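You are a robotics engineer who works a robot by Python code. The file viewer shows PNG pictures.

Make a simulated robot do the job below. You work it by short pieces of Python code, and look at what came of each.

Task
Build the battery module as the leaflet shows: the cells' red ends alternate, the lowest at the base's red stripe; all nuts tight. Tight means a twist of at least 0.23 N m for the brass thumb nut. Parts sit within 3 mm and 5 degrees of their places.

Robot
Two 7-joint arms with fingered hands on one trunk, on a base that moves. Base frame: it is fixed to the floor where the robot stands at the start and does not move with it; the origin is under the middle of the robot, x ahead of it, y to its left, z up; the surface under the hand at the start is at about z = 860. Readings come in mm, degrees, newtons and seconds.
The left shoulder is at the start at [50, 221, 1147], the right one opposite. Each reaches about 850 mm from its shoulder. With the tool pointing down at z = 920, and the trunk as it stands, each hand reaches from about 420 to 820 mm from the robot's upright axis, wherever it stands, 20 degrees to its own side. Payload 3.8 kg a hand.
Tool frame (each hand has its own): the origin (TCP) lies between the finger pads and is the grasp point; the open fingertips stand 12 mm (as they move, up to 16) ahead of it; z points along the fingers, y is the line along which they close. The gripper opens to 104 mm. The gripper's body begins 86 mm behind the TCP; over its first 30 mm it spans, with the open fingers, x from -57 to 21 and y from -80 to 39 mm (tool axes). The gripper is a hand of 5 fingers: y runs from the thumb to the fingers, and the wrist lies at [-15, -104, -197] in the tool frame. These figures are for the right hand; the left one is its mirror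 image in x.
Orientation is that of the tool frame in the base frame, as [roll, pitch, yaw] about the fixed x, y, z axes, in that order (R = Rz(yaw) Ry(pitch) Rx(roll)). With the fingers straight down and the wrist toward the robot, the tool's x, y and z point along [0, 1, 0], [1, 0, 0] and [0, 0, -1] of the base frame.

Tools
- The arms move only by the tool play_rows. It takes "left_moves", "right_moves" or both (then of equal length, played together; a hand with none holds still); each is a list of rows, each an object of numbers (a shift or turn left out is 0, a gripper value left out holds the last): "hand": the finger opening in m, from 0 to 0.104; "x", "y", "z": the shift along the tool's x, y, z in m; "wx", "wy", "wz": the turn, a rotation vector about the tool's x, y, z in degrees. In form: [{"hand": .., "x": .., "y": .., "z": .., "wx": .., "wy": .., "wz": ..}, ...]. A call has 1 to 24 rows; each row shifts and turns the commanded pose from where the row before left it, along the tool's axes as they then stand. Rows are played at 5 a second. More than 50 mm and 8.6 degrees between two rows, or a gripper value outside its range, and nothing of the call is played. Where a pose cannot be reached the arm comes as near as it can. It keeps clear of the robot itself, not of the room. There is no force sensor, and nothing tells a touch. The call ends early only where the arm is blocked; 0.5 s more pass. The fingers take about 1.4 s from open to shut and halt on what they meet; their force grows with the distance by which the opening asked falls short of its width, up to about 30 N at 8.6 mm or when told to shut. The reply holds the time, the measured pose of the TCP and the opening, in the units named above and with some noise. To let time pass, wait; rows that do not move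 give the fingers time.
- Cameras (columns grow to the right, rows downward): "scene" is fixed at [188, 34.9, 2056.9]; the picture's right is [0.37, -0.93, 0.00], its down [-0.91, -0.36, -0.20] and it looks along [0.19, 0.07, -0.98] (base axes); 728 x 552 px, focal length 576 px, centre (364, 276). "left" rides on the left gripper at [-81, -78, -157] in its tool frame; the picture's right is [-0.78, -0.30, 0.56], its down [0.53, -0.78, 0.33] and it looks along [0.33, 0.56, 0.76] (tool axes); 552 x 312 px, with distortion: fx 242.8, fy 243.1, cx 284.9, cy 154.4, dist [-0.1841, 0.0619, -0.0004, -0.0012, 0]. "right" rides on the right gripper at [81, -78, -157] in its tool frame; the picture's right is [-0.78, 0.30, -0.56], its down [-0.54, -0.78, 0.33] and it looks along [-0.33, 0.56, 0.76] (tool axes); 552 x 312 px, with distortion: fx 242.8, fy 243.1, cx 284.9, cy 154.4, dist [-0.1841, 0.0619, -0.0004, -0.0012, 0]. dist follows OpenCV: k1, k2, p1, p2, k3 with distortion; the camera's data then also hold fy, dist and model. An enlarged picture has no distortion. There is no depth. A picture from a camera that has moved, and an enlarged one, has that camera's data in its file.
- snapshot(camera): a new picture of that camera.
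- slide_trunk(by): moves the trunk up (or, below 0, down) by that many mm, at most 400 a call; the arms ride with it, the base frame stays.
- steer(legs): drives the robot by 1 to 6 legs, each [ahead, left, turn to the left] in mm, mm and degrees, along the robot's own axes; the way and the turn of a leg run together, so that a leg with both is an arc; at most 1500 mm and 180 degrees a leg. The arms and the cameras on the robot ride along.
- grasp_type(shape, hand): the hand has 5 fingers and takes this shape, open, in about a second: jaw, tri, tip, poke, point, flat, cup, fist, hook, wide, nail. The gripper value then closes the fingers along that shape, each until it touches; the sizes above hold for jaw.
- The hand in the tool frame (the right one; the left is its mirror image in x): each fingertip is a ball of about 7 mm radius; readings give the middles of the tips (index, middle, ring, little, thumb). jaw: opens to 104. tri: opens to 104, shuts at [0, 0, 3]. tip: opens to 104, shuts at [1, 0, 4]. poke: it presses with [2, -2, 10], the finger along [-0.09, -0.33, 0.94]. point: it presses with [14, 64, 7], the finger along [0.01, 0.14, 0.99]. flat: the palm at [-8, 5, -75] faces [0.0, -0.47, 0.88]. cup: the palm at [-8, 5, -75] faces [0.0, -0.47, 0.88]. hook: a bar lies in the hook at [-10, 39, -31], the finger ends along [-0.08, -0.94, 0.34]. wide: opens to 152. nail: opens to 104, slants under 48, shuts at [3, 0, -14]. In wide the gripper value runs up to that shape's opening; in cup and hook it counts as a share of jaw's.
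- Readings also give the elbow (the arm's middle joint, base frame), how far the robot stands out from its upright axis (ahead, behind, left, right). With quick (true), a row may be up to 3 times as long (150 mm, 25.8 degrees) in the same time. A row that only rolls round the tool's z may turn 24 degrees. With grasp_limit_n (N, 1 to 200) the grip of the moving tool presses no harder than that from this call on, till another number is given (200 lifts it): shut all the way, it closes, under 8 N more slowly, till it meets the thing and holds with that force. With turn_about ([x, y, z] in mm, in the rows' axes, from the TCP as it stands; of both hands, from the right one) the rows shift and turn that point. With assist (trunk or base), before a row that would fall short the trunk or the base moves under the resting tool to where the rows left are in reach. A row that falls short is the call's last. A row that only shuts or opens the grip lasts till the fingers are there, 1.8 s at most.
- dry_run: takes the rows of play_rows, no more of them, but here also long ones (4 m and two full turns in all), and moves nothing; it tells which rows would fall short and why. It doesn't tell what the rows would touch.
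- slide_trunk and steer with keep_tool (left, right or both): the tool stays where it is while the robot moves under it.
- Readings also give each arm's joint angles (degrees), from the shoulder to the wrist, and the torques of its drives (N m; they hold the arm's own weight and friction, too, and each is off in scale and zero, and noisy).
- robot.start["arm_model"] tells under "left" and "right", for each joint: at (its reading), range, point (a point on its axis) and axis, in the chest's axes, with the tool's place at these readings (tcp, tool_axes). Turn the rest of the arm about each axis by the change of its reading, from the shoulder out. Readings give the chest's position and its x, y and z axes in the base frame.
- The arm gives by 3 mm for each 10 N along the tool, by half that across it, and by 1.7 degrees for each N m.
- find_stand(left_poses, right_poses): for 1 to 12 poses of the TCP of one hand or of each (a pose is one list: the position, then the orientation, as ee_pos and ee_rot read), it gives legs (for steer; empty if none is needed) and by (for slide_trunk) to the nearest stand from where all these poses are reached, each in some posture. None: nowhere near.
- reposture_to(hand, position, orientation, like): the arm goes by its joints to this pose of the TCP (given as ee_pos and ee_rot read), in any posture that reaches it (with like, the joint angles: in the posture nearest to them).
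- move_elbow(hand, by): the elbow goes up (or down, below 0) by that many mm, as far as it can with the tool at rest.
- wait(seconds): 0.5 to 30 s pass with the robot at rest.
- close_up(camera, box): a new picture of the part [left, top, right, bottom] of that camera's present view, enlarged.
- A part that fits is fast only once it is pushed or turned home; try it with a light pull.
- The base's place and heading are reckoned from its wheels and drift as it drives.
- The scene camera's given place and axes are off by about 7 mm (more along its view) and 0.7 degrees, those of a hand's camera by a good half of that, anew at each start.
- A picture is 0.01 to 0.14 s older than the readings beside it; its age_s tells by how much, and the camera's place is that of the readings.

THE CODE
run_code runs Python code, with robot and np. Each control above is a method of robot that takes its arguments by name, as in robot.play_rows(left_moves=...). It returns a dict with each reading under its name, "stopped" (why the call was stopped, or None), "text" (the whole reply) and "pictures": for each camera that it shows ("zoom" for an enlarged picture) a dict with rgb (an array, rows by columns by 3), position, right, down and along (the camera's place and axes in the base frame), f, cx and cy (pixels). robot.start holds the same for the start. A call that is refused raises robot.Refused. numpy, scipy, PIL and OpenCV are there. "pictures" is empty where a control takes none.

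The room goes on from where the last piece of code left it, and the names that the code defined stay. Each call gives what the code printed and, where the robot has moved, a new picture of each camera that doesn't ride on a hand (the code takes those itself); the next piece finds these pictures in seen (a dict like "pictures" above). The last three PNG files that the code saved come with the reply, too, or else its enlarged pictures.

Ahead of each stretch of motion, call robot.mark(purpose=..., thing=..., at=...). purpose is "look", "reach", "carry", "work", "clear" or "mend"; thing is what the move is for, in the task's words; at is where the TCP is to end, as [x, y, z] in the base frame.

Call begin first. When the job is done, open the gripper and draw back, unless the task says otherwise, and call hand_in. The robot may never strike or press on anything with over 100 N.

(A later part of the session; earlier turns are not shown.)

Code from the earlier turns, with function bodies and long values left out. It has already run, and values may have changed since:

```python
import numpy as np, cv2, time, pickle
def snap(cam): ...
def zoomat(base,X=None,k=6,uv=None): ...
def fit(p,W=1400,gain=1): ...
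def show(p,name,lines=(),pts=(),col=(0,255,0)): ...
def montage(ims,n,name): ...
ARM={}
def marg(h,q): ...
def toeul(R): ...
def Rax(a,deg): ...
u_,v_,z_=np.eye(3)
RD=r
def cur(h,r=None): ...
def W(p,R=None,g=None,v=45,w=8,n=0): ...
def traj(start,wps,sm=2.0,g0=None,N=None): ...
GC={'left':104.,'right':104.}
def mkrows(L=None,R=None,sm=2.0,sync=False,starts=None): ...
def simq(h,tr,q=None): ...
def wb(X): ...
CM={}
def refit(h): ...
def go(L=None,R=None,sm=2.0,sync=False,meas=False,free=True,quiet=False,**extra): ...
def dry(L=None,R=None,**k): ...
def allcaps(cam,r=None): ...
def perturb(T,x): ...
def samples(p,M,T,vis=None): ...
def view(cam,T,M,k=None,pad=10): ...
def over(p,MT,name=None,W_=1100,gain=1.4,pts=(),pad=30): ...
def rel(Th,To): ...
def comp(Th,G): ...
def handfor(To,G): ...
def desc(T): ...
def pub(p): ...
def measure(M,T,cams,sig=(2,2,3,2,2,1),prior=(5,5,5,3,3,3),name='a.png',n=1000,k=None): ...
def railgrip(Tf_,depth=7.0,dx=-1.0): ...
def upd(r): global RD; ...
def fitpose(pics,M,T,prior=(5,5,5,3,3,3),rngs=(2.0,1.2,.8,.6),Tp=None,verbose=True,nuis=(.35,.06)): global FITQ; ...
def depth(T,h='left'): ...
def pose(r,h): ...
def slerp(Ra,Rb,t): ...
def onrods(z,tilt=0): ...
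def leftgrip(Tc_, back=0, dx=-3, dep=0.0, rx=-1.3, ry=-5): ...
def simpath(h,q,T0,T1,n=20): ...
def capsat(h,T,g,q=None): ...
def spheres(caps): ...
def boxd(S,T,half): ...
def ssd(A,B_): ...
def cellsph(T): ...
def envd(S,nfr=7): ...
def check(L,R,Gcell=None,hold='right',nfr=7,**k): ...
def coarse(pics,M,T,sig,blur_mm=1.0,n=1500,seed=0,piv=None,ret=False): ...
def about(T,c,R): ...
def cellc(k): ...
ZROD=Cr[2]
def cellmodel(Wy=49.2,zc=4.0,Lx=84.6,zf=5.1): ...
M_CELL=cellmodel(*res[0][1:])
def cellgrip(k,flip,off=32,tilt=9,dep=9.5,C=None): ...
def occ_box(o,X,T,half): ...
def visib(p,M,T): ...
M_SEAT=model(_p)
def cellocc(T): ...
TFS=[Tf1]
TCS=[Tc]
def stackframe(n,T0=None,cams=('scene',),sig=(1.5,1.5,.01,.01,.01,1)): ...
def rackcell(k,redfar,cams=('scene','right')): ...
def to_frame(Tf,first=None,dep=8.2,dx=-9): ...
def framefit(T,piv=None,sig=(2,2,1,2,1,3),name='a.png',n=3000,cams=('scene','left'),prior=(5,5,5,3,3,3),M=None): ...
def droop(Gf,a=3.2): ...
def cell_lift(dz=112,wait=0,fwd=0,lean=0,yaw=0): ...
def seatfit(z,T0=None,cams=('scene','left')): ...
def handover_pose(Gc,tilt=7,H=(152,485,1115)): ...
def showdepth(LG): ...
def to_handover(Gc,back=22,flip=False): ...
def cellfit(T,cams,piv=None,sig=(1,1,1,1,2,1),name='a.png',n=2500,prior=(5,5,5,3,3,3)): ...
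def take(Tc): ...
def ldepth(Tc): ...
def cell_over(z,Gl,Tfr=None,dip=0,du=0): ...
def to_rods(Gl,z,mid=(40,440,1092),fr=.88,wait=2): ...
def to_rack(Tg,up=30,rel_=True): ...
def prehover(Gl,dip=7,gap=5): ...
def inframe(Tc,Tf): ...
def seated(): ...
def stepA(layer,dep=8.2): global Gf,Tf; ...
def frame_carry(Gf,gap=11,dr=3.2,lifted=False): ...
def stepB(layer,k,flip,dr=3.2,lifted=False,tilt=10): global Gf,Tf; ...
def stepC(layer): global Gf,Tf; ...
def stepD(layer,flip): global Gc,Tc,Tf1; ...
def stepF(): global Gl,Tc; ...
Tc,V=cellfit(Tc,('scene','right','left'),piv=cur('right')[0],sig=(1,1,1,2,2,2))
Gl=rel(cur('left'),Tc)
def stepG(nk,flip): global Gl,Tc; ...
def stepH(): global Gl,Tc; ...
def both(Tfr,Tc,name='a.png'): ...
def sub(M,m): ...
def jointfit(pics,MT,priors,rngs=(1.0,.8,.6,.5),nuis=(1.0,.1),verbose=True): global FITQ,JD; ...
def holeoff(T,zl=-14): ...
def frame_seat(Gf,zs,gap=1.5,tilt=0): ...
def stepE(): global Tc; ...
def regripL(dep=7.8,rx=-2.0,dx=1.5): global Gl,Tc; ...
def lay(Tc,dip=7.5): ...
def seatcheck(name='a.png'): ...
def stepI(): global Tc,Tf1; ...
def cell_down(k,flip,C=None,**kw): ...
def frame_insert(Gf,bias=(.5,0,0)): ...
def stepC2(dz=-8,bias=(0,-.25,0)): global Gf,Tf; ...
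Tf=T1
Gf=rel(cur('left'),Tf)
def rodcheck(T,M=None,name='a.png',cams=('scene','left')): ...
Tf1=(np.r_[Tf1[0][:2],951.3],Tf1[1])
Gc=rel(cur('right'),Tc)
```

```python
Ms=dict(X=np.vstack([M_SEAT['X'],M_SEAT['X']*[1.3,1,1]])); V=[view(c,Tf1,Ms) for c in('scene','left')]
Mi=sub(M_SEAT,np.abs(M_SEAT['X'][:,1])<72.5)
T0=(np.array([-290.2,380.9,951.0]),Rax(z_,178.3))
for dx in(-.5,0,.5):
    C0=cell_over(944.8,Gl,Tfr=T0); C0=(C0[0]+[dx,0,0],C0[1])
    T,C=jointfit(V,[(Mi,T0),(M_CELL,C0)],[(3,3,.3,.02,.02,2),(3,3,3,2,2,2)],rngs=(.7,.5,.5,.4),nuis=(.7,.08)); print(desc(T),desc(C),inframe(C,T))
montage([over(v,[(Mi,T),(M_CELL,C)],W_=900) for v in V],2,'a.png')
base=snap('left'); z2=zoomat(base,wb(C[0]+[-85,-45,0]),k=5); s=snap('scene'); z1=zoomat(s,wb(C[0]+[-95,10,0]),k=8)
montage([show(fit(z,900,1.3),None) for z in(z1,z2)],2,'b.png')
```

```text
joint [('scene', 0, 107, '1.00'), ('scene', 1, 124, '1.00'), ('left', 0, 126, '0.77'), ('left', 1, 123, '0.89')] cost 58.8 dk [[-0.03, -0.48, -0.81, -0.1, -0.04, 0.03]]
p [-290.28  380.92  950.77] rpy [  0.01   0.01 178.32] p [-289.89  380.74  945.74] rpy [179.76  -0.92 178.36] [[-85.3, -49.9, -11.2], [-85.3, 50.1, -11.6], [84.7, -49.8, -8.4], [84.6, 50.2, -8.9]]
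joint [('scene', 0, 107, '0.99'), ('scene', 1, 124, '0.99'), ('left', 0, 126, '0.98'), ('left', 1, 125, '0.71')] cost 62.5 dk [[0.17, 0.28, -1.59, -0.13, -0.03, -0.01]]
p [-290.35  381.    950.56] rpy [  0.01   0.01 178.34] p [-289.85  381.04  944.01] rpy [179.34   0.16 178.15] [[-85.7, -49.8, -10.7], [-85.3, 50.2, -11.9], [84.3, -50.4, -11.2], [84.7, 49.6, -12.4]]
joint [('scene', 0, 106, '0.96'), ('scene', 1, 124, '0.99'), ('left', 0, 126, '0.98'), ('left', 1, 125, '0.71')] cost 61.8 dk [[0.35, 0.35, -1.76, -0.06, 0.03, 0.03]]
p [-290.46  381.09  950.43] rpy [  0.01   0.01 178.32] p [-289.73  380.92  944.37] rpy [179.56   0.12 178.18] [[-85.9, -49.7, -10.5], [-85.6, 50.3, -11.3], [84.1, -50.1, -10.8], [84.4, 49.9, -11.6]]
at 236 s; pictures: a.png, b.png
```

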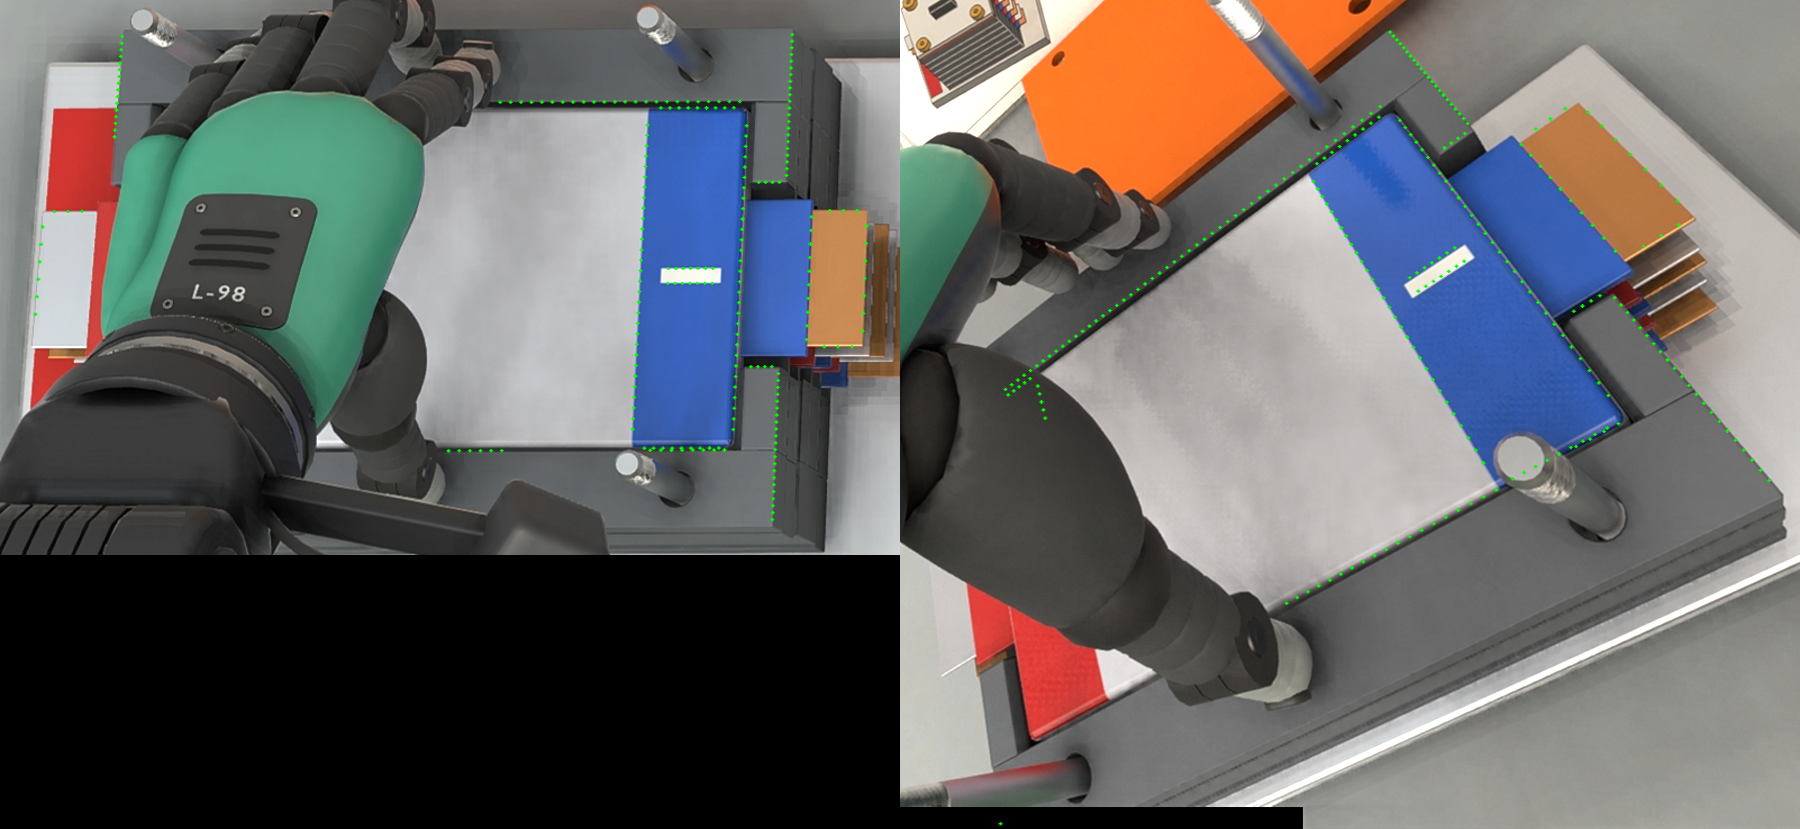

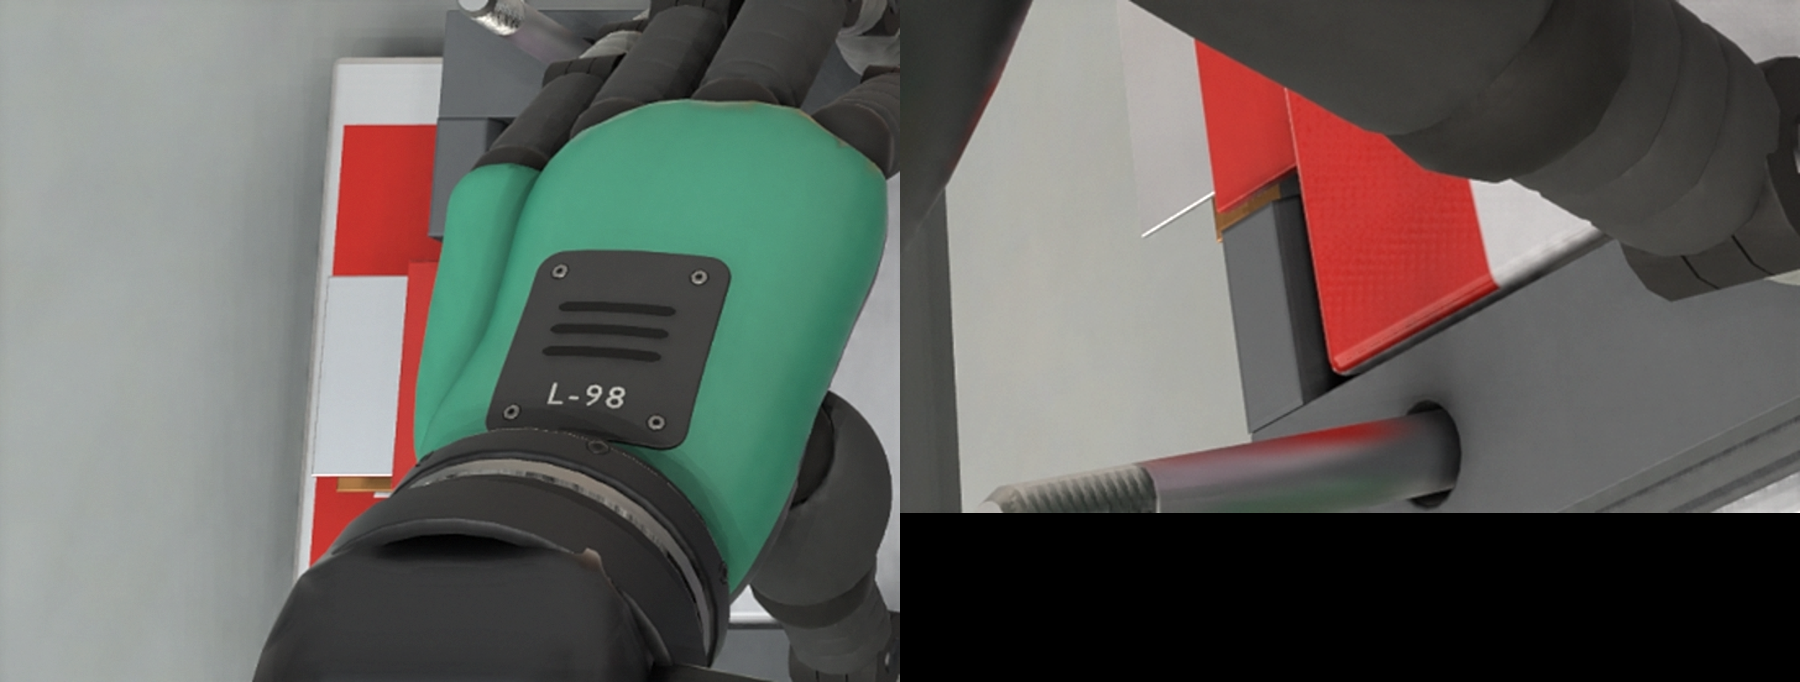

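```python
TCS.append(C); Tf1=T; TFS[-1]=T; print(len(TCS),len(TFS))
Tk,_=rackcell(4,True)
stepA(6)
def scenecheck(Tfr,C,name='b.png'):
    Ms=dict(X=np.vstack([M_SEAT['X'],M_SEAT['X']*[1.3,1,1]])); V=[view('scene',Tfr,Ms)]
    T,C=jointfit(V,[(M_SEAT,Tfr),(M_CELL,C)],[(3,3,.05,.02,.02,2),(3,3,3,2,2,2)],rngs=(.8,.5,.5,.4)); print(desc(T),desc(C),inframe(C,T))
    over(V[0],[(M_SEAT,T),(M_CELL,C)],name,W_=1000); return T,C
scenecheck(Tf1,TCS[-1]);
```

```text
5 5
fit [('scene', 140, 'in 0.88'), ('right', 121, 'in 0.91')] sd [0.14 0.06 0.38 0.06 0.06 0.04] dk [[0.73, 0.01, 0.02, 0.04, -0.05, 0.02]]
p [459.98 401.12 916.01] rpy [90.08 -0.01 89.45] off [-0.6   0.01 -1.51] top [-0.53  0.01 -1.51]
fit [('scene', 63, 'in 1.00')] sd [0.05 0.07 0.19 0.02 0.02 0.03] dk []
fit [('scene', 299, 'in 0.95')] sd [0.02 0.05 0.17 0.02 0.02 0.02] dk []
p [ 26.7  394.42 889.56] rpy [-0.02  0.02 78.07]
left rows 19 [ 41.  27. -44.  83.  76. -87. -65.] marg 26.0 minj6 64.0 step 10.0 e 0.0
right rows 19 [ 68.  47. -61.  60. 109. -93. -76.] marg 22.0 minj6 93.0 step 0.0 e 0.0
{'l_rods': (15, 0), 'l_stack': (-15, 18), 'l_table': (8, 18), 'r_rack': (8, 18)}
left rows 19 t 239.6 at [ 85.7 372.8 884.4] err [-0.03 -0.15 -0.23] [-0.08  0.05  0.26] m-c [-0.1 -0.1 -0.2] g 39.8 q [41, 26, -43, 83, 75, -87, -64]
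[[-14.9, -89.3, -10.2], [1.7, -89.4, -10.9], [19.3, -89.9, -9.0], [34.6, -92.7, 1.9], [-9.4, -34.4, -6.3]]
left t 241.3 g 17.3 tips [[-5.5, 14.6, 4.0], [12.0, 14.8, 3.3], [27.7, 14.1, 0.2], [43.1, 11.3, -12.0], [-0.7, -15.8, 1.8]] at [ 86.5 372.1 885.1]
fit [('scene', 115, 'in 0.99'), ('left', 80, 'in 0.99')] sd [0.04 0.05 0.34 0.15 0.25 0.03] dk [[0.49, -0.84, 0.09, 0.01, 0.0, -0.06]]
p [ 25.86 391.59 887.6 ] rpy [-0.05  0.48 81.04]
G [  6.69 -63.39   0.79] [176.39   3.41  -2.84] [[-16.2, -77.0, -7.1], [1.3, -78.0, -7.5], [17.2, -78.3, -5.4], [33.4, -76.9, 6.0], [-9.8, -47.0, -3.4]]
joint [('scene', 0, 324, '0.99'), ('scene', 1, 232, '0.94')] cost 45.3 dk []
p [-290.38  380.9   950.43] rpy [ -0.     0.01 178.31] p [-289.26  380.49  946.54] rpy [-179.93    0.07  178.26] [[-86.2, -49.5, -8.9], [-86.1, 50.5, -8.7], [83.8, -49.7, -9.0], [83.9, 50.3, -8.9]]
at 241 s; pictures: scene, a.png, b.png
```

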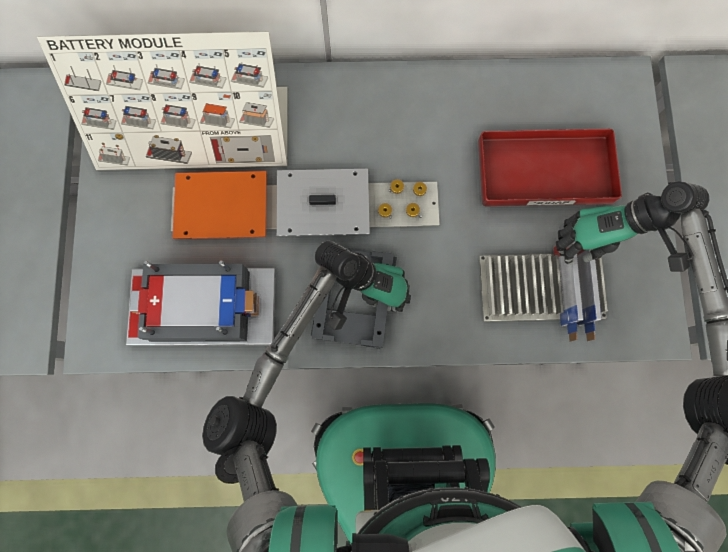

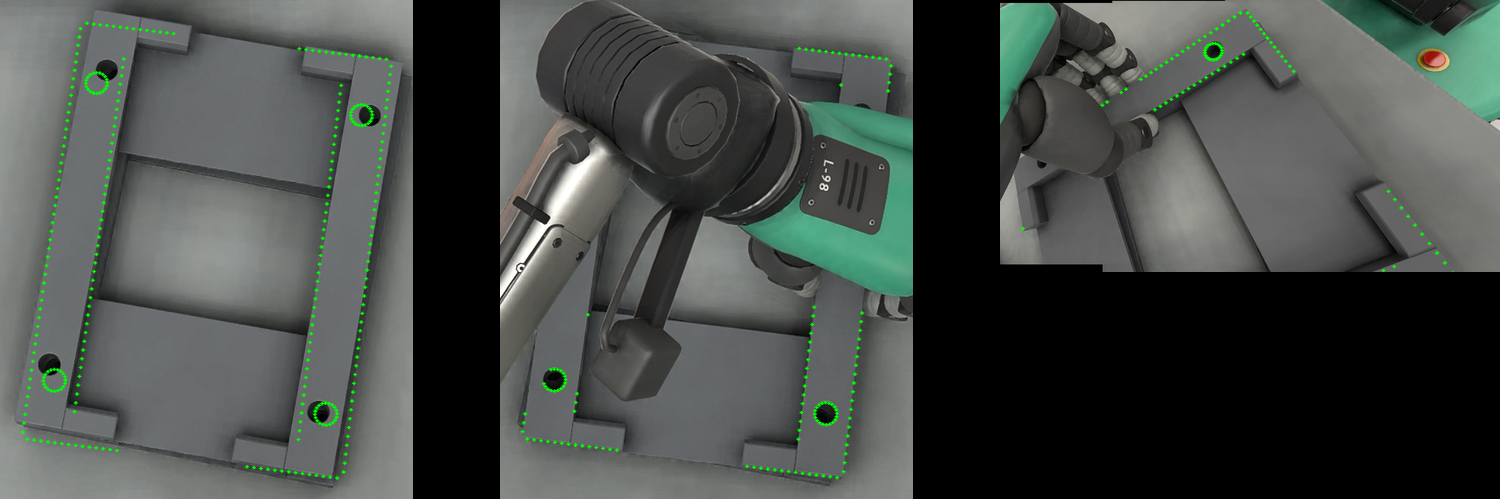

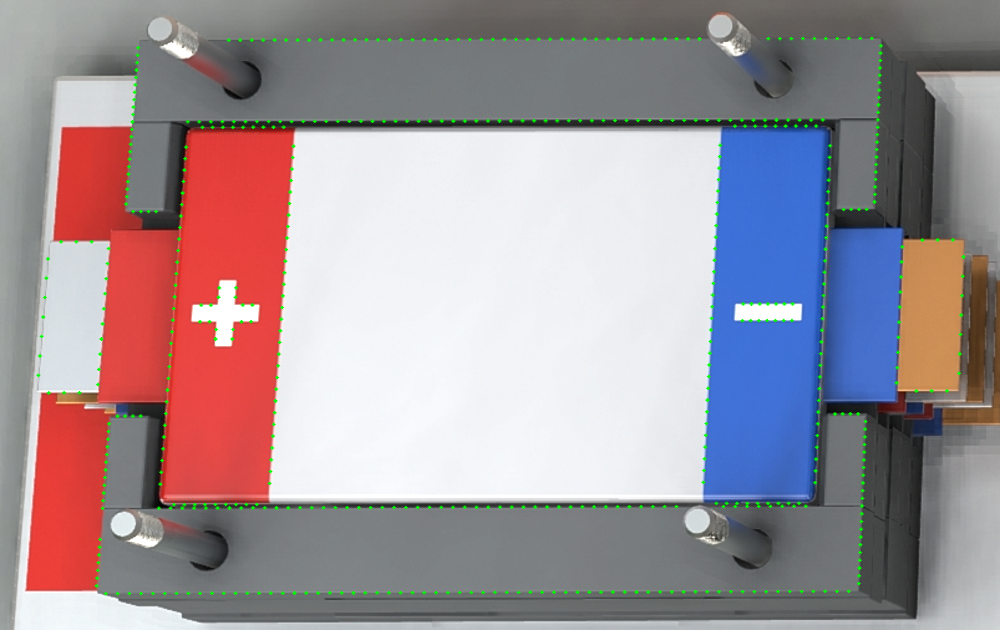

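```python
stepB(6,4,False)
```

```text
left rows 22 [ 31.  60. -10.  88.  65. -79.   1.] marg 20.0 minj6 79.0 step 6.0 e 0.0
right rows 22 [ 66.  46. -62.  58. 108. -91. -79.] marg 22.0 minj6 91.0 step 1.0 e 0.0
{'l_rods': (34, 16), 'l_stack': (-4, 0), 'l_table': (10, 0), 'r_rack': (-25, 21)}
left rows 22 t 246.2 at [-278.   442.8 1034. ] err [ 0.25 -0.83  1.2 ] [ 0.05 -0.07 -0.01] m-c [ 0.2 -0.7  1. ] g 14.8 q [30, 60, -9, 89, 65, -79, 1]
right rows 22 t 246.2 at [458.7 434.  958.3] err [-0.65  1.4   0.08] [-0.21  0.2  -0.32] m-c [-0.5  1.4  0.1] g 18.0 q [65, 46, -61, 57, 108, -91, -79]
fit [('scene', 174, 'in 0.98'), ('left', 83, 'in 0.93')] sd [0.1  0.07 0.36 0.15 0.12 0.03] dk [[1.21, -0.25, 0.0, -0.01, 0.01, -0.04]]
p [-290.57  379.5  1035.73] rpy [ -0.24   1.6  178.07]
G [  7.82 -63.86   5.13] [173.03   1.77  -2.48] [[-16.9, -76.6, -8.5], [-0.2, -77.7, -7.3], [16.4, -78.0, -4.6], [32.5, -78.0, 6.7], [-9.8, -45.9, -3.6]]
R [[26.9, 39.5, -17.6], [43.2, 37.3, -18.0], [59.6, 37.8, -18.2], [76.8, 47.5, -20.9], [31.9, 39.4, 15.3]]
off [-0.9 -1.4  0.3]
lowest hole over rod 9.1
at 246 s; pictures: scene, a.png
```

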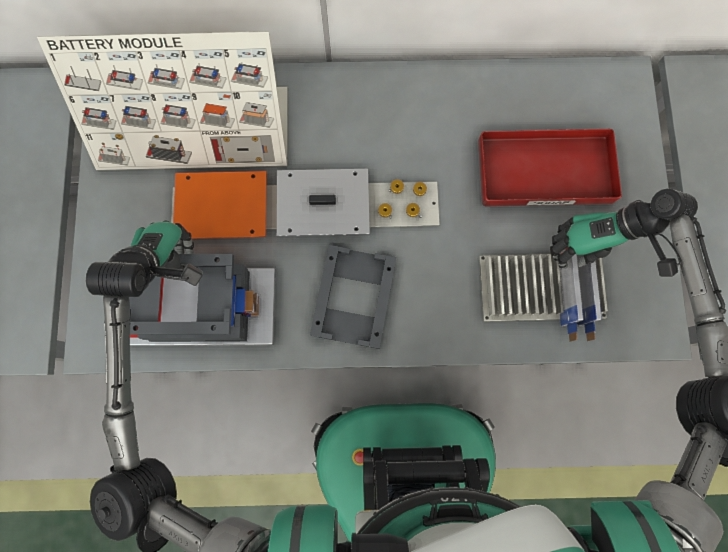

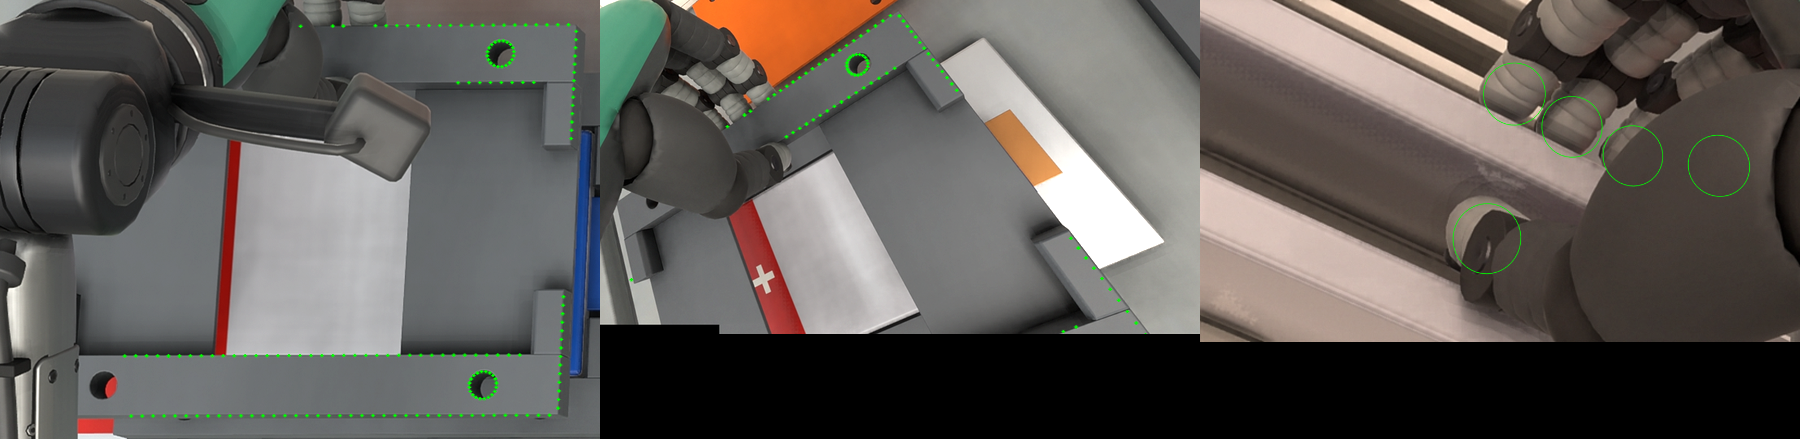

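```python
def frame_insert(Gf,bias=(.2,-.1,0)):
    bias=np.array(bias); a=handfor(onrods(ZROD+18.5),Gf); c=handfor(onrods(ZROD+3),Gf)
    return [W(a[0]+bias,a[1],v=4,w=1),W(c[0]+bias,c[1],v=5)]
stepC(6); print(holeoff(Tf))
```

```text
left rows 8 t 248.4 at [-276.8  445.6 1010.9] err [ 0.55  1.37 -0.23] [0.2  0.   0.09] m-c [0.8 0.7 0.7] g 14.8 q [28, 59, -10, 89, 62, -76, 2]
right rows 8 t 248.4 at [460.  432.6 958.4] err [ 0.73 -0.11  0.09] [-0.21  0.11  0.34] m-c [ 0.7 -0.1  0.1] g 4.8 q [65, 46, -61, 57, 108, -92, -80]
[[5.0, 8.6, 3.5], [-9.5, 8.3, 3.7], [-26.7, 9.1, 1.0], [-43.1, 7.3, -12.9], [1.6, -10.8, 2.5]] 4.8
fit [('scene', 166, 'in 0.98'), ('left', 82, 'in 0.95')] sd [0.1  0.07 0.39 0.16 0.13 0.03] dk [[0.66, 0.29, 0.14, -0.01, 0.01, -0.08]]
p [-289.25  382.05 1012.64] rpy [  0.1    0.76 178.43]
G [  8.24 -63.99   5.44] [173.34   1.02  -2.28] [[-17.0, -76.9, -8.0], [-0.8, -77.3, -7.0], [16.8, -77.9, -4.6], [32.1, -78.1, 7.9], [-10.0, -45.8, -2.1]]
holes [-12.6 -12.8 -10.7 -10.9]
[[  0.6    1.1  -12.58]
 [  0.65   1.1  -12.8 ]
 [  0.59   1.05 -10.72]
 [  0.63   1.05 -10.95]]
at 248 s; pictures: scene, b.png
```

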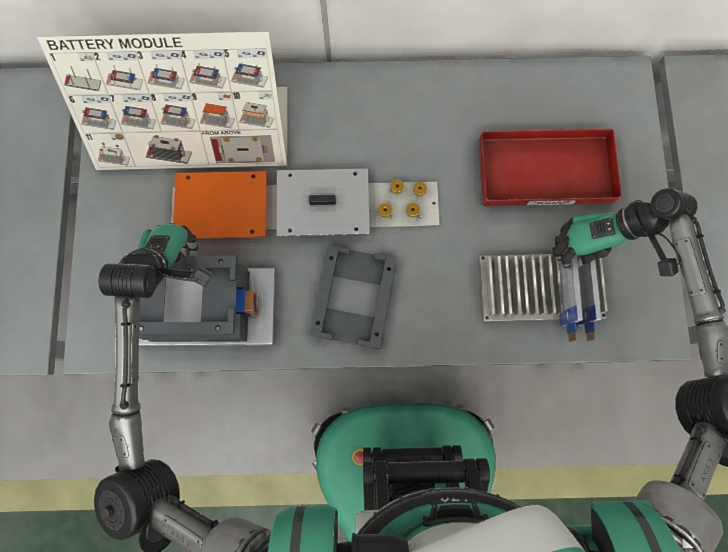

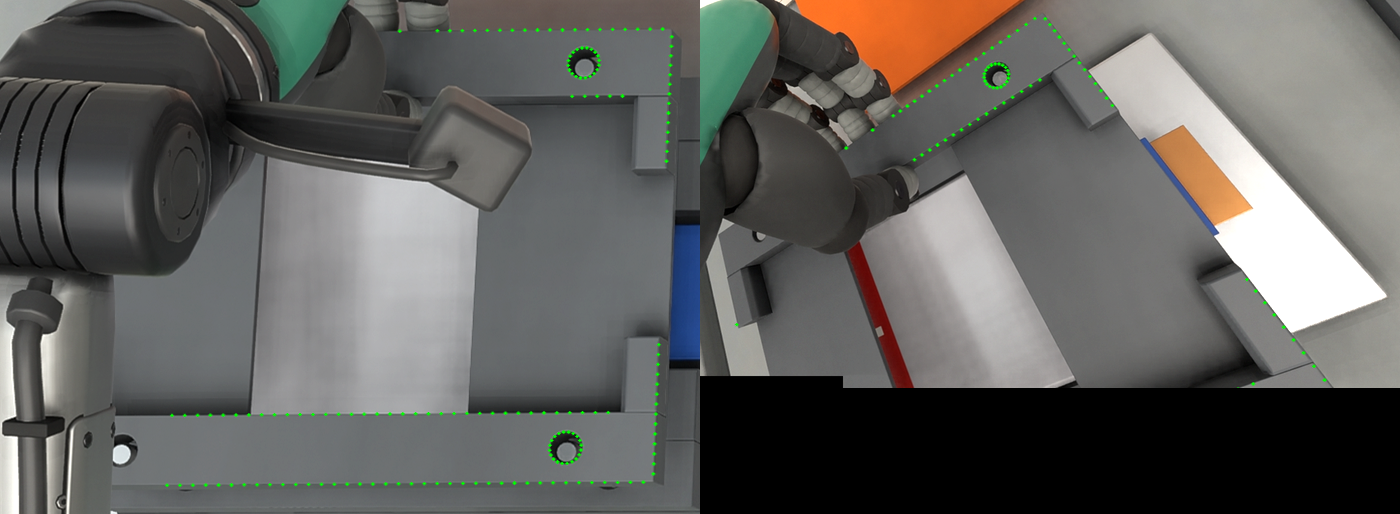

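```python
def stepC2(dz=-8,bias=(0,-.25,0)):
    global Tf,Gf
    z0=Tf[0][2]; e=holeoff(Tf)[:,:2].mean(0); ex=np.r_[-np.sign(e)*np.clip(np.abs(e)-1.1,0,.3),0]+bias
    a=handfor(onrods(min(z0,ZROD+2)),Gf); c=handfor(onrods(ZROD+dz),Gf)
    go([W(a[0]+ex,a[1],n=1.5),W(c[0]+ex,c[1],v=3.5)],meas='left',free=False,sm=1.0)
    Tf,V=framefit(comp(cur('left'),Gf),piv=cur('left')[0],sig=(1,1,1,1.5,1.5,.7),name='b.png',prior=(3,3,2,3,3,3)); Gf=rel(cur('left'),Tf); print('G',Gf[0],toeul(Gf[1]),depth(Tf))
    H=holeoff(Tf); print(H); assert H[:,2].max()<-18 and min(FITQ)>.75
stepC2()
```

```text
left rows 6 t 250.1 at [-278.6  444.8  999.9] err [-1.38  0.6  -0.7 ] [-0.05 -0.03  0.04] m-c [-0.6  1.3  0. ] g 14.8 q [27, 59, -10, 89, 61, -75, 2]
fit [('scene', 164, 'in 0.92'), ('left', 79, 'in 0.94')] sd [0.09 0.07 0.35 0.16 0.12 0.04] dk [[0.79, 0.18, 0.15, 0.0, -0.01, 0.0]]
p [-290.86  381.32 1001.56] rpy [ -0.33   0.21 178.54]
G [  8.09 -63.92   5.64] [172.96   0.83  -2.31] [[-16.9, -76.7, -8.4], [-0.7, -77.2, -7.3], [16.9, -77.8, -4.9], [32.2, -78.1, 7.7], [-9.9, -45.7, -2.2]]
[[ -1.02   0.34 -23.46]
 [ -1.23   0.35 -22.76]
 [ -1.02   0.58 -22.94]
 [ -1.22   0.58 -22.23]]
at 250 s; pictures: scene, b.png
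```

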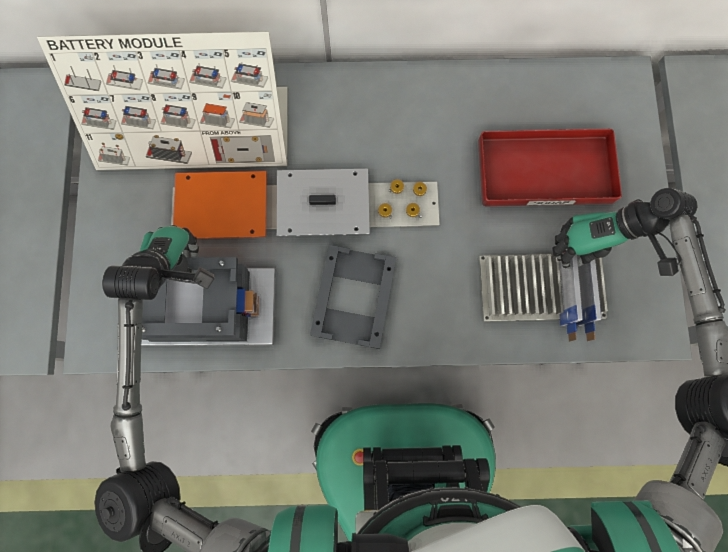

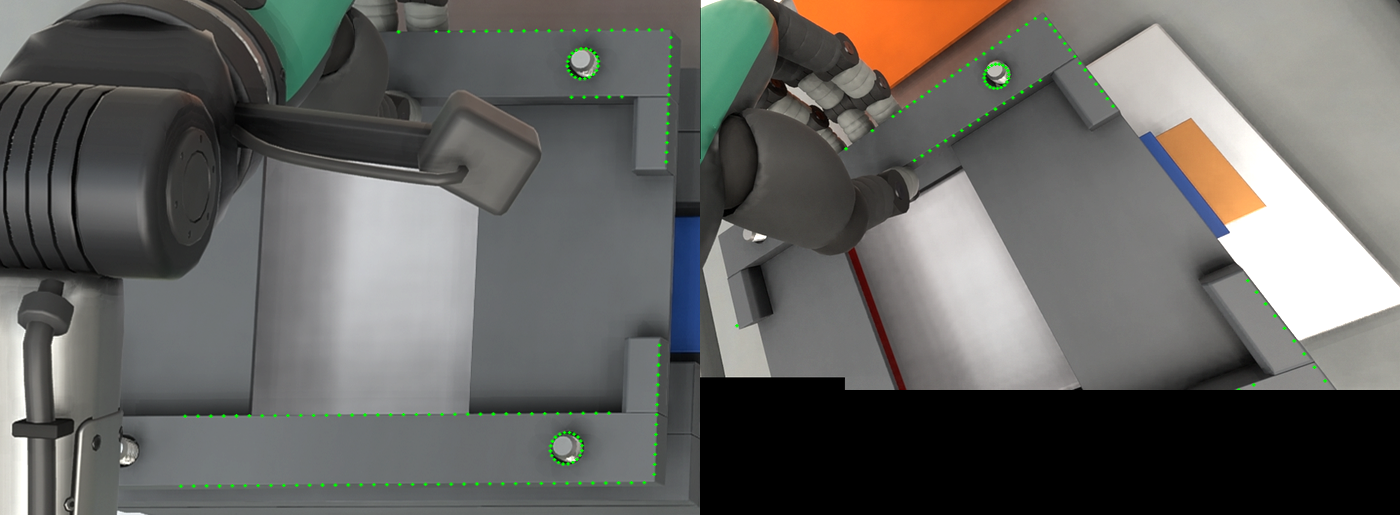

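```python
def stepD(layer,flip):
    global Tf1,Tc,Gc
    Gc0=rel(cur('right'),Tk); zs=880.3+14*layer; wl=frame_seat(Gf,zs); n=len(mkrows(wl,None,starts={'left':cur('left')})[0]['left_moves'])
    wr=cell_lift(120,max(0,n-14),60,8) if flip else cell_lift(124,max(0,n-13))
    check(wl,wr,None,nfr=7-layer)
    go(wl,wr,meas='left'); print(RD['right_fingertips'],RD['right_gripper_width'])
    Tf1,Vs=seatfit(zs); q=min(FITQ)
    Tc,V=cellfit(comp(cur('right'),Gc0),('scene','right'),piv=cur('right')[0],sig=(1.5,1.5,1.5,4,2,4),n=4000,name=None); print('R',depth(Tc,'right'))
    montage([over(v,[(M_SEAT,Tf1)],W_=480) for v in Vs]+[over(v,[(M_CELL,Tc)],W_=480) for v in V],4,'a.png'); Gc=rel(cur('right'),Tc)
    assert q>.8 and abs(Tf1[0][2]-zs)<1.3; TFS.append(Tf1)
stepD(6,False)
```

```text
left rows 14 [ 31.  60. -10.  90.  62. -80.   2.] marg 35.0 minj6 71.0 step 3.0 e 0.0
right rows 14 [  76.   48.  -58.   63.  110. -101.  -69.] marg 14.0 minj6 91.0 step 2.0 e 0.0
{'l_rods': (26, 1), 'r_rack': (-25, 0)}
left rows 14 t 254.0 at [-274.5  443.4 1037.3] err [ 0.88 -1.02  1.26] [-0.16  0.33  0.08] m-c [0.2 0.1 1.1] g 38.2 q [31, 60, -10, 91, 62, -80, 3]
right rows 14 t 254.0 at [ 460.2  434.1 1081.4] err [ 0.95  1.39 -0.92] [ 0.03  0.17 -0.14] m-c [ 0.8  1.3 -0.8] g 3.9 q [75, 48, -58, 62, 110, -101, -69]
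[[7.0, 8.9, 4.4], [-10.9, 7.7, 3.0], [-26.3, 6.9, -0.2], [-41.4, 5.7, -12.7], [2.0, -10.7, 1.7]] 3.9
fit [('scene', 184, 'in 1.00'), ('left', 157, 'in 0.96')] sd [0.06 0.04 0.25 0.02 0.02 0.02] dk [[0.96, 0.03, 0.86, -0.0, -0.02, 0.02]]
seat p [-289.22  380.27  965.46] rpy [  0.01   0.   178.58]
fit [('scene', 115, 'in 0.97'), ('right', 115, 'in 0.91')] sd [0.2  0.07 0.4  0.06 0.08 0.11] dk [[0.65, -0.31, 0.05, -0.01, -0.06, 0.03]]
p [ 459.43  404.9  1037.06] rpy [86.44 -5.23 83.64]
R [[24.3, 39.7, -8.2], [41.9, 36.4, -8.9], [57.6, 35.5, -9.7], [75.5, 43.6, -9.7], [31.7, 39.6, 10.9]]
at 254 s; pictures: scene, a.png
```

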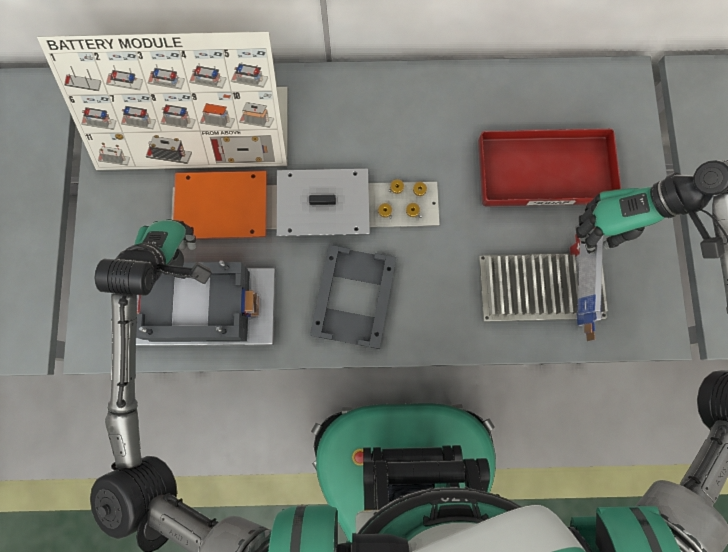

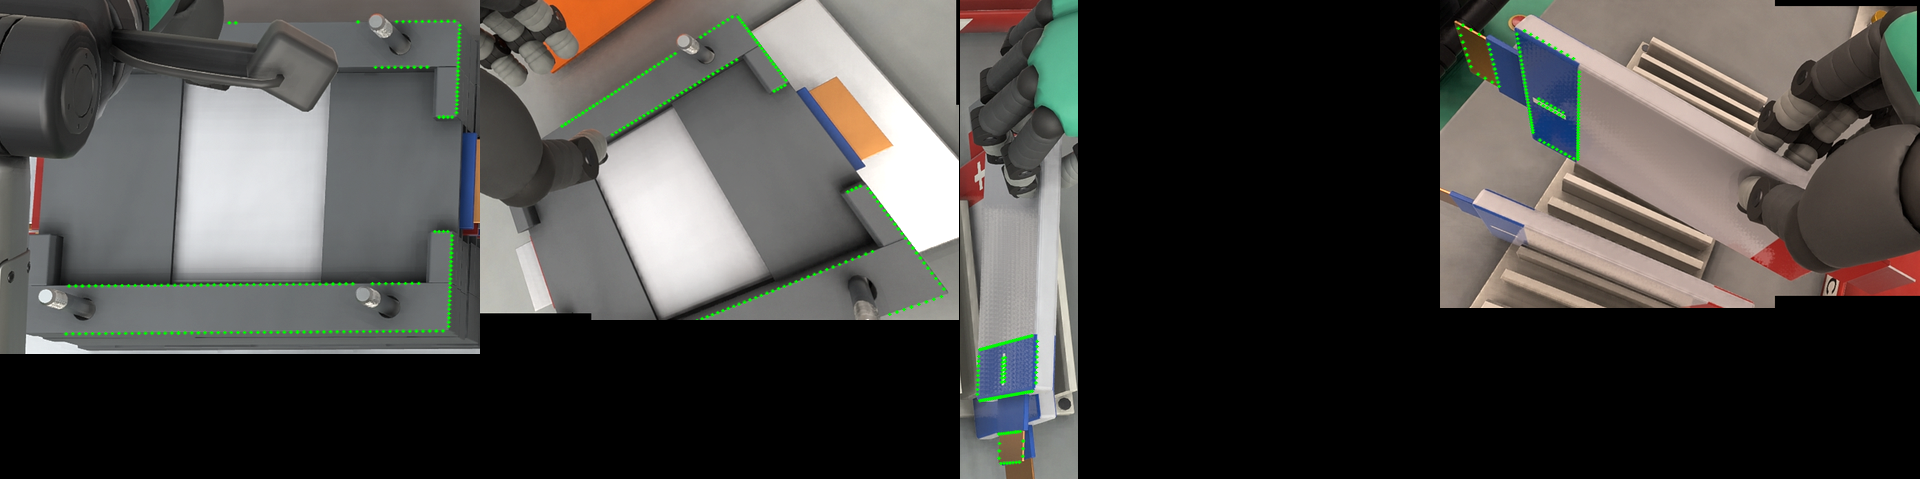

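```python
stepE()
```

```text
left rows 21 [  24.   19.  -57.   96. -106.  -63.  120.] marg 13.0 minj6 53.0 step 15.0 e 0.0
right rows 21 [ 88.  30. -72.  96.  57. -79.  60.] marg 15.0 minj6 66.0 step 9.0 e 0.0
{'hands': (11, 20), 'l_rods': (29, 1), 'cell_other': (9, 20), 'c_rack': (14, 0)}
left rows 21 t 258.8 at [ 154.4  461.2 1115.8] err [ 1.37 -1.31  0.66] [-0.08 -0.19 -0.1 ] m-c [ 1.2 -1.   0.5] g 113.7 q [25, 19, -58, 96, -105, -64, 120]
right rows 21 t 258.8 at [ 179.1  485.9 1159.2] err [-0.58  0.98 -1.03] [-0.08 -0.19  0.02] m-c [-0.4  0.7 -0.7] g 4.6 q [89, 30, -73, 96, 58, -78, 61]
fit [('scene', 110, 'in 0.92'), ('right', 78, 'in 0.99'), ('left', 124, 'in 0.95')] sd [0.04 0.16 0.3  0.08 0.06 0.09] dk [[-0.57, 0.79, 0.24, 0.01, -0.01, -0.06], [-0.13, 0.79, 0.43, -0.04, 0.06, 0.04]]
p [ 154.54  483.83 1113.19] rpy [89.95 -9.14  0.15]
R [[24.1, 41.1, -10.4], [40.3, 36.1, -11.0], [56.0, 34.7, -11.7], [74.2, 42.2, -11.7], [31.1, 38.3, 9.7]]
L [[9.0, 65.5, 25.8], [-7.8, 67.7, 24.2], [-24.9, 69.6, 26.6], [-42.5, 66.1, 44.8], [-1.4, -63.6, 21.0]] [-20.8 -19.2 -21.6 -39.8 -16. ]
at 259 s; pictures: scene, a.png
```

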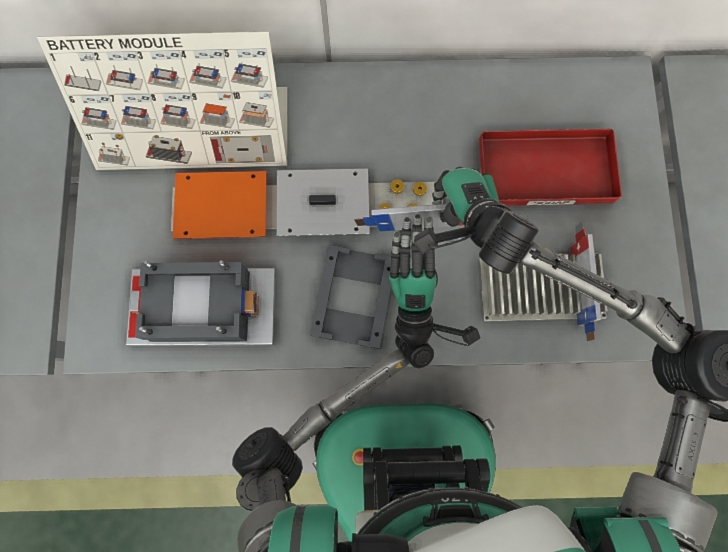

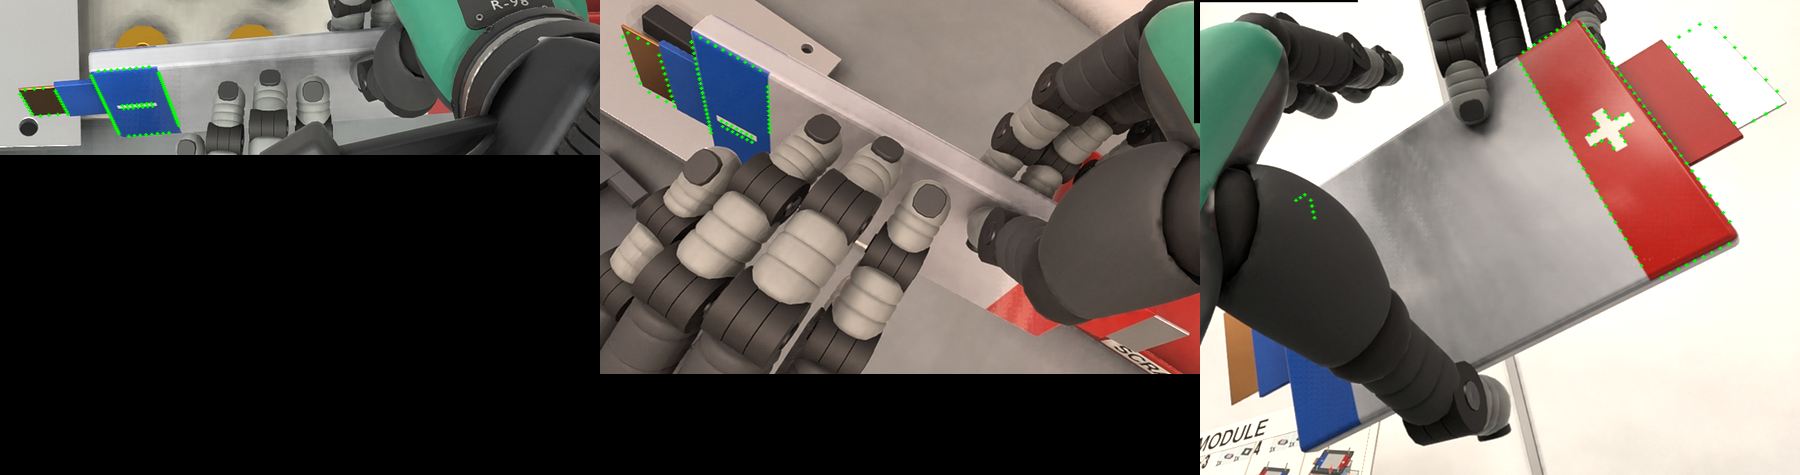

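```python
LG=dict(dx=1.5,dep=8.7,rx=-2.6,ry=-5.5)
stepF()
```

```text
left rows 9 t 261.6 at [ 155.6  487.4 1112.5] err [-0.45 -0.1  -0.88] [0.16 0.4  0.22] m-c [ 0.8 -1.1 -0.5] g 97.7 q [28, 17, -57, 90, -104, -64, 124]
fit [('scene', 89, 'in 0.93'), ('right', 55, 'in 0.91'), ('left', 117, 'in 0.97')] sd [0.05 0.16 0.33 0.09 0.07 0.1 ] dk [[-0.28, 0.62, 0.13, 0.02, -0.02, -0.06], [-0.07, 0.99, 0.49, -0.05, 0.07, 0.04]]
p [ 154.56  484.55 1113.47] rpy [90.02 -9.48  1.  ]
R [[24.4, 41.1, -9.9], [40.6, 35.9, -10.2], [56.3, 34.4, -10.8], [75.2, 41.9, -11.7], [31.1, 38.3, 10.3]]
L [[8.0, 55.7, -2.4], [-9.9, 55.7, -5.2], [-27.2, 55.0, -3.2], [-42.3, 49.8, 10.7], [0.6, -57.0, -8.9]] [ 7.4 10.2  8.2 -5.7 13.9]
[ 0.59  1.21 -2.89] [177.48  -6.19 179.29]
at 262 s; pictures: scene, a.png
```

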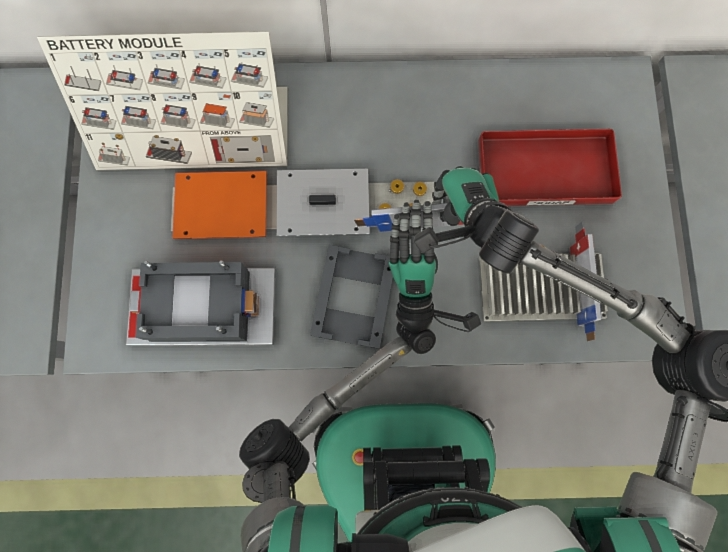

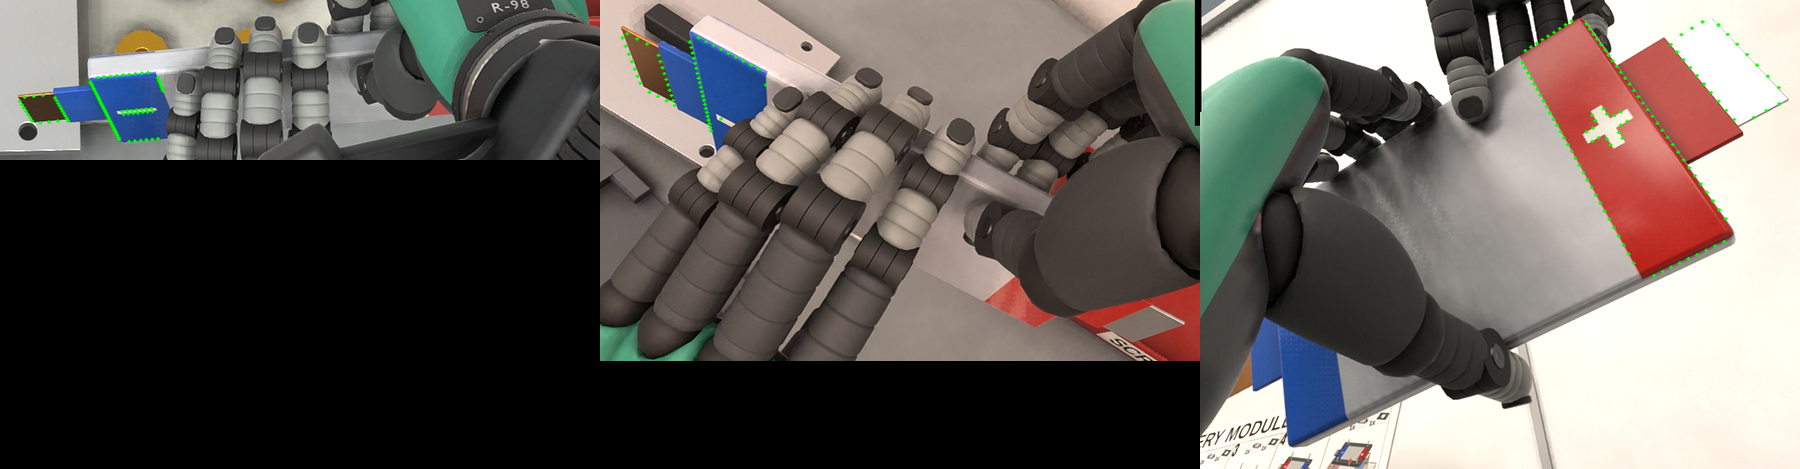

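```python
GC['right']=24
Tg=cellgrip(5,True,tilt=10); print(Tg[0],Tg[1].round(2))
check(to_rods(Gl,1040),to_rack(Tg),Gl,'left',nfr=1)
dry(to_rods(Gl,1040),to_rack(Tg));
```

```text
[496.25 368.24 960.97] [[ 0.01  1.    0.  ]
 [ 0.98 -0.01  0.17]
 [ 0.17  0.   -0.98]]
left rows 25 [ -6.  57.  26. 107.  67. -73.   1.] marg 16.0 minj6 49.0 step 17.0 e 0.0
right rows 25 [  70.   63.  -79.  116.   47. -110.  142.] marg 2.0 minj6 78.0 step 6.0 e 0.0
{'hands': (7, 1), 'l_rods': (51, 18), 'r_rack': (8, 24), 'cell_other': (3, 2), 'c_rods': (28, 22)}
Traceback (most recent call last):
  File "code145", line 4, in <module>
    dry(to_rods(Gl,1040),to_rack(Tg));
    ~~~^^^^^^^^^^^^^^^^^^^^^^^^^^^^^^
Refused: the rows must be a list of 1 to 24 entries
at 262 s; pictures: none, as the robot has not moved
```

```python
print(ARM['right']['lim'].tolist())
def to_rods(Gl,z,mid=(40,440,1092),fr=.88,wait=2,sp=1.0):
    Th=handfor(cell_over(z,Gl),Gl); p0,R0_=CM['left']
    return [W(None,n=wait),W(p0+[0,0,-4],v=4),W(mid,slerp(R0_,Th[1],fr),v=30,w=8.45),W(Th[0]+[25,10,25],Th[1],v=49,w=8),W(*Th,v=24*sp)]
for sp in(1,1.3,1.6):
    print(sp,len(mkrows(to_rods(Gl,1040,sp=sp),None,starts=CM)[0]['left_moves']))
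for tilt in(10,14):
  for lean in(0,4,8):
    Tg=cellgrip(5,True,tilt=tilt,dep=10.7,off=31); Tg=(Tg[0],Rax(v_,-lean)@Tg[1])
    wr=to_rack(Tg); kw,trs=mkrows(None,wr,starts=CM); Q,E=simq('right',trs['right'][1])
    tr2=traj((Tg[0]+[0,0,30],Tg[1]),[W(Tg[0],v=10),W(Tg[0]+[0,0,42],v=12),W(Tg[0]+[0,60,120],Rax(u_,8)@Tg[1],v=18)]); Q2,E2=simq('right',tr2,Q[-1])
    print(tilt,lean,len(Q),Q[-1].round(0),min(marg('right',q) for q in Q).round(1),'| grip',Q2[4].round(0),'lift',Q2[-1].round(0),min(marg('right',q) for q in Q2).round(1),E2.max().round(1))
```

```text
[[-66.0, 170.0], [-23.0, 147.0], [-147.0, 147.0], [2.0, 144.0], [-164.0, 164.0], [-115.0, 115.0], [-172.0, 172.0]]
1 23
1.3 22
1.6 22
10 0 25 [  70.   63.  -79.  116.   47. -110.  142.] 2.6 | grip [  68.   62.  -80.  115.   45. -108.  143.] lift [  78.   59.  -74.  110.   46. -113.  136.] 2.4 0.0
10 4 25 [  77.   61.  -88.  115.   47. -111.  144.] 2.0 | grip [  75.   60.  -89.  114.   45. -110.  146.] lift [  86.   57.  -84.  110.   47. -113.  139.] 2.0 0.0
10 8 25 [  85.   58.  -99.  115.   48. -112.  148.] 2.0 | grip [  84.   57. -100.  114.   47. -110.  149.] lift [  94.   55.  -95.  109.   49. -113.  143.] 2.0 0.0
14 0 25 [  69.   64.  -79.  119.   44. -109.  145.] 4.4 | grip [  67.   64.  -80.  117.   42. -107.  146.] lift [  77.   60.  -74.  113.   44. -111.  139.] 4.2 0.0
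14 4 25 [  71.   62.  -83.  118.   42. -111.  146.] 2.0 | grip [  70.   62.  -84.  117.   40. -110.  147.] lift [  80.   59.  -79.  113.   42. -113.  140.] 2.0 0.0
14 8 24 [  81.   60.  -95.  117.   43. -112.  149.] 2.0 | grip [  79.   59.  -96.  116.   42. -110.  151.] lift [  89.   57.  -91.  112.   44. -113.  144.] 2.0 0.0
at 262 s; pictures: none, as the robot has not moved
```

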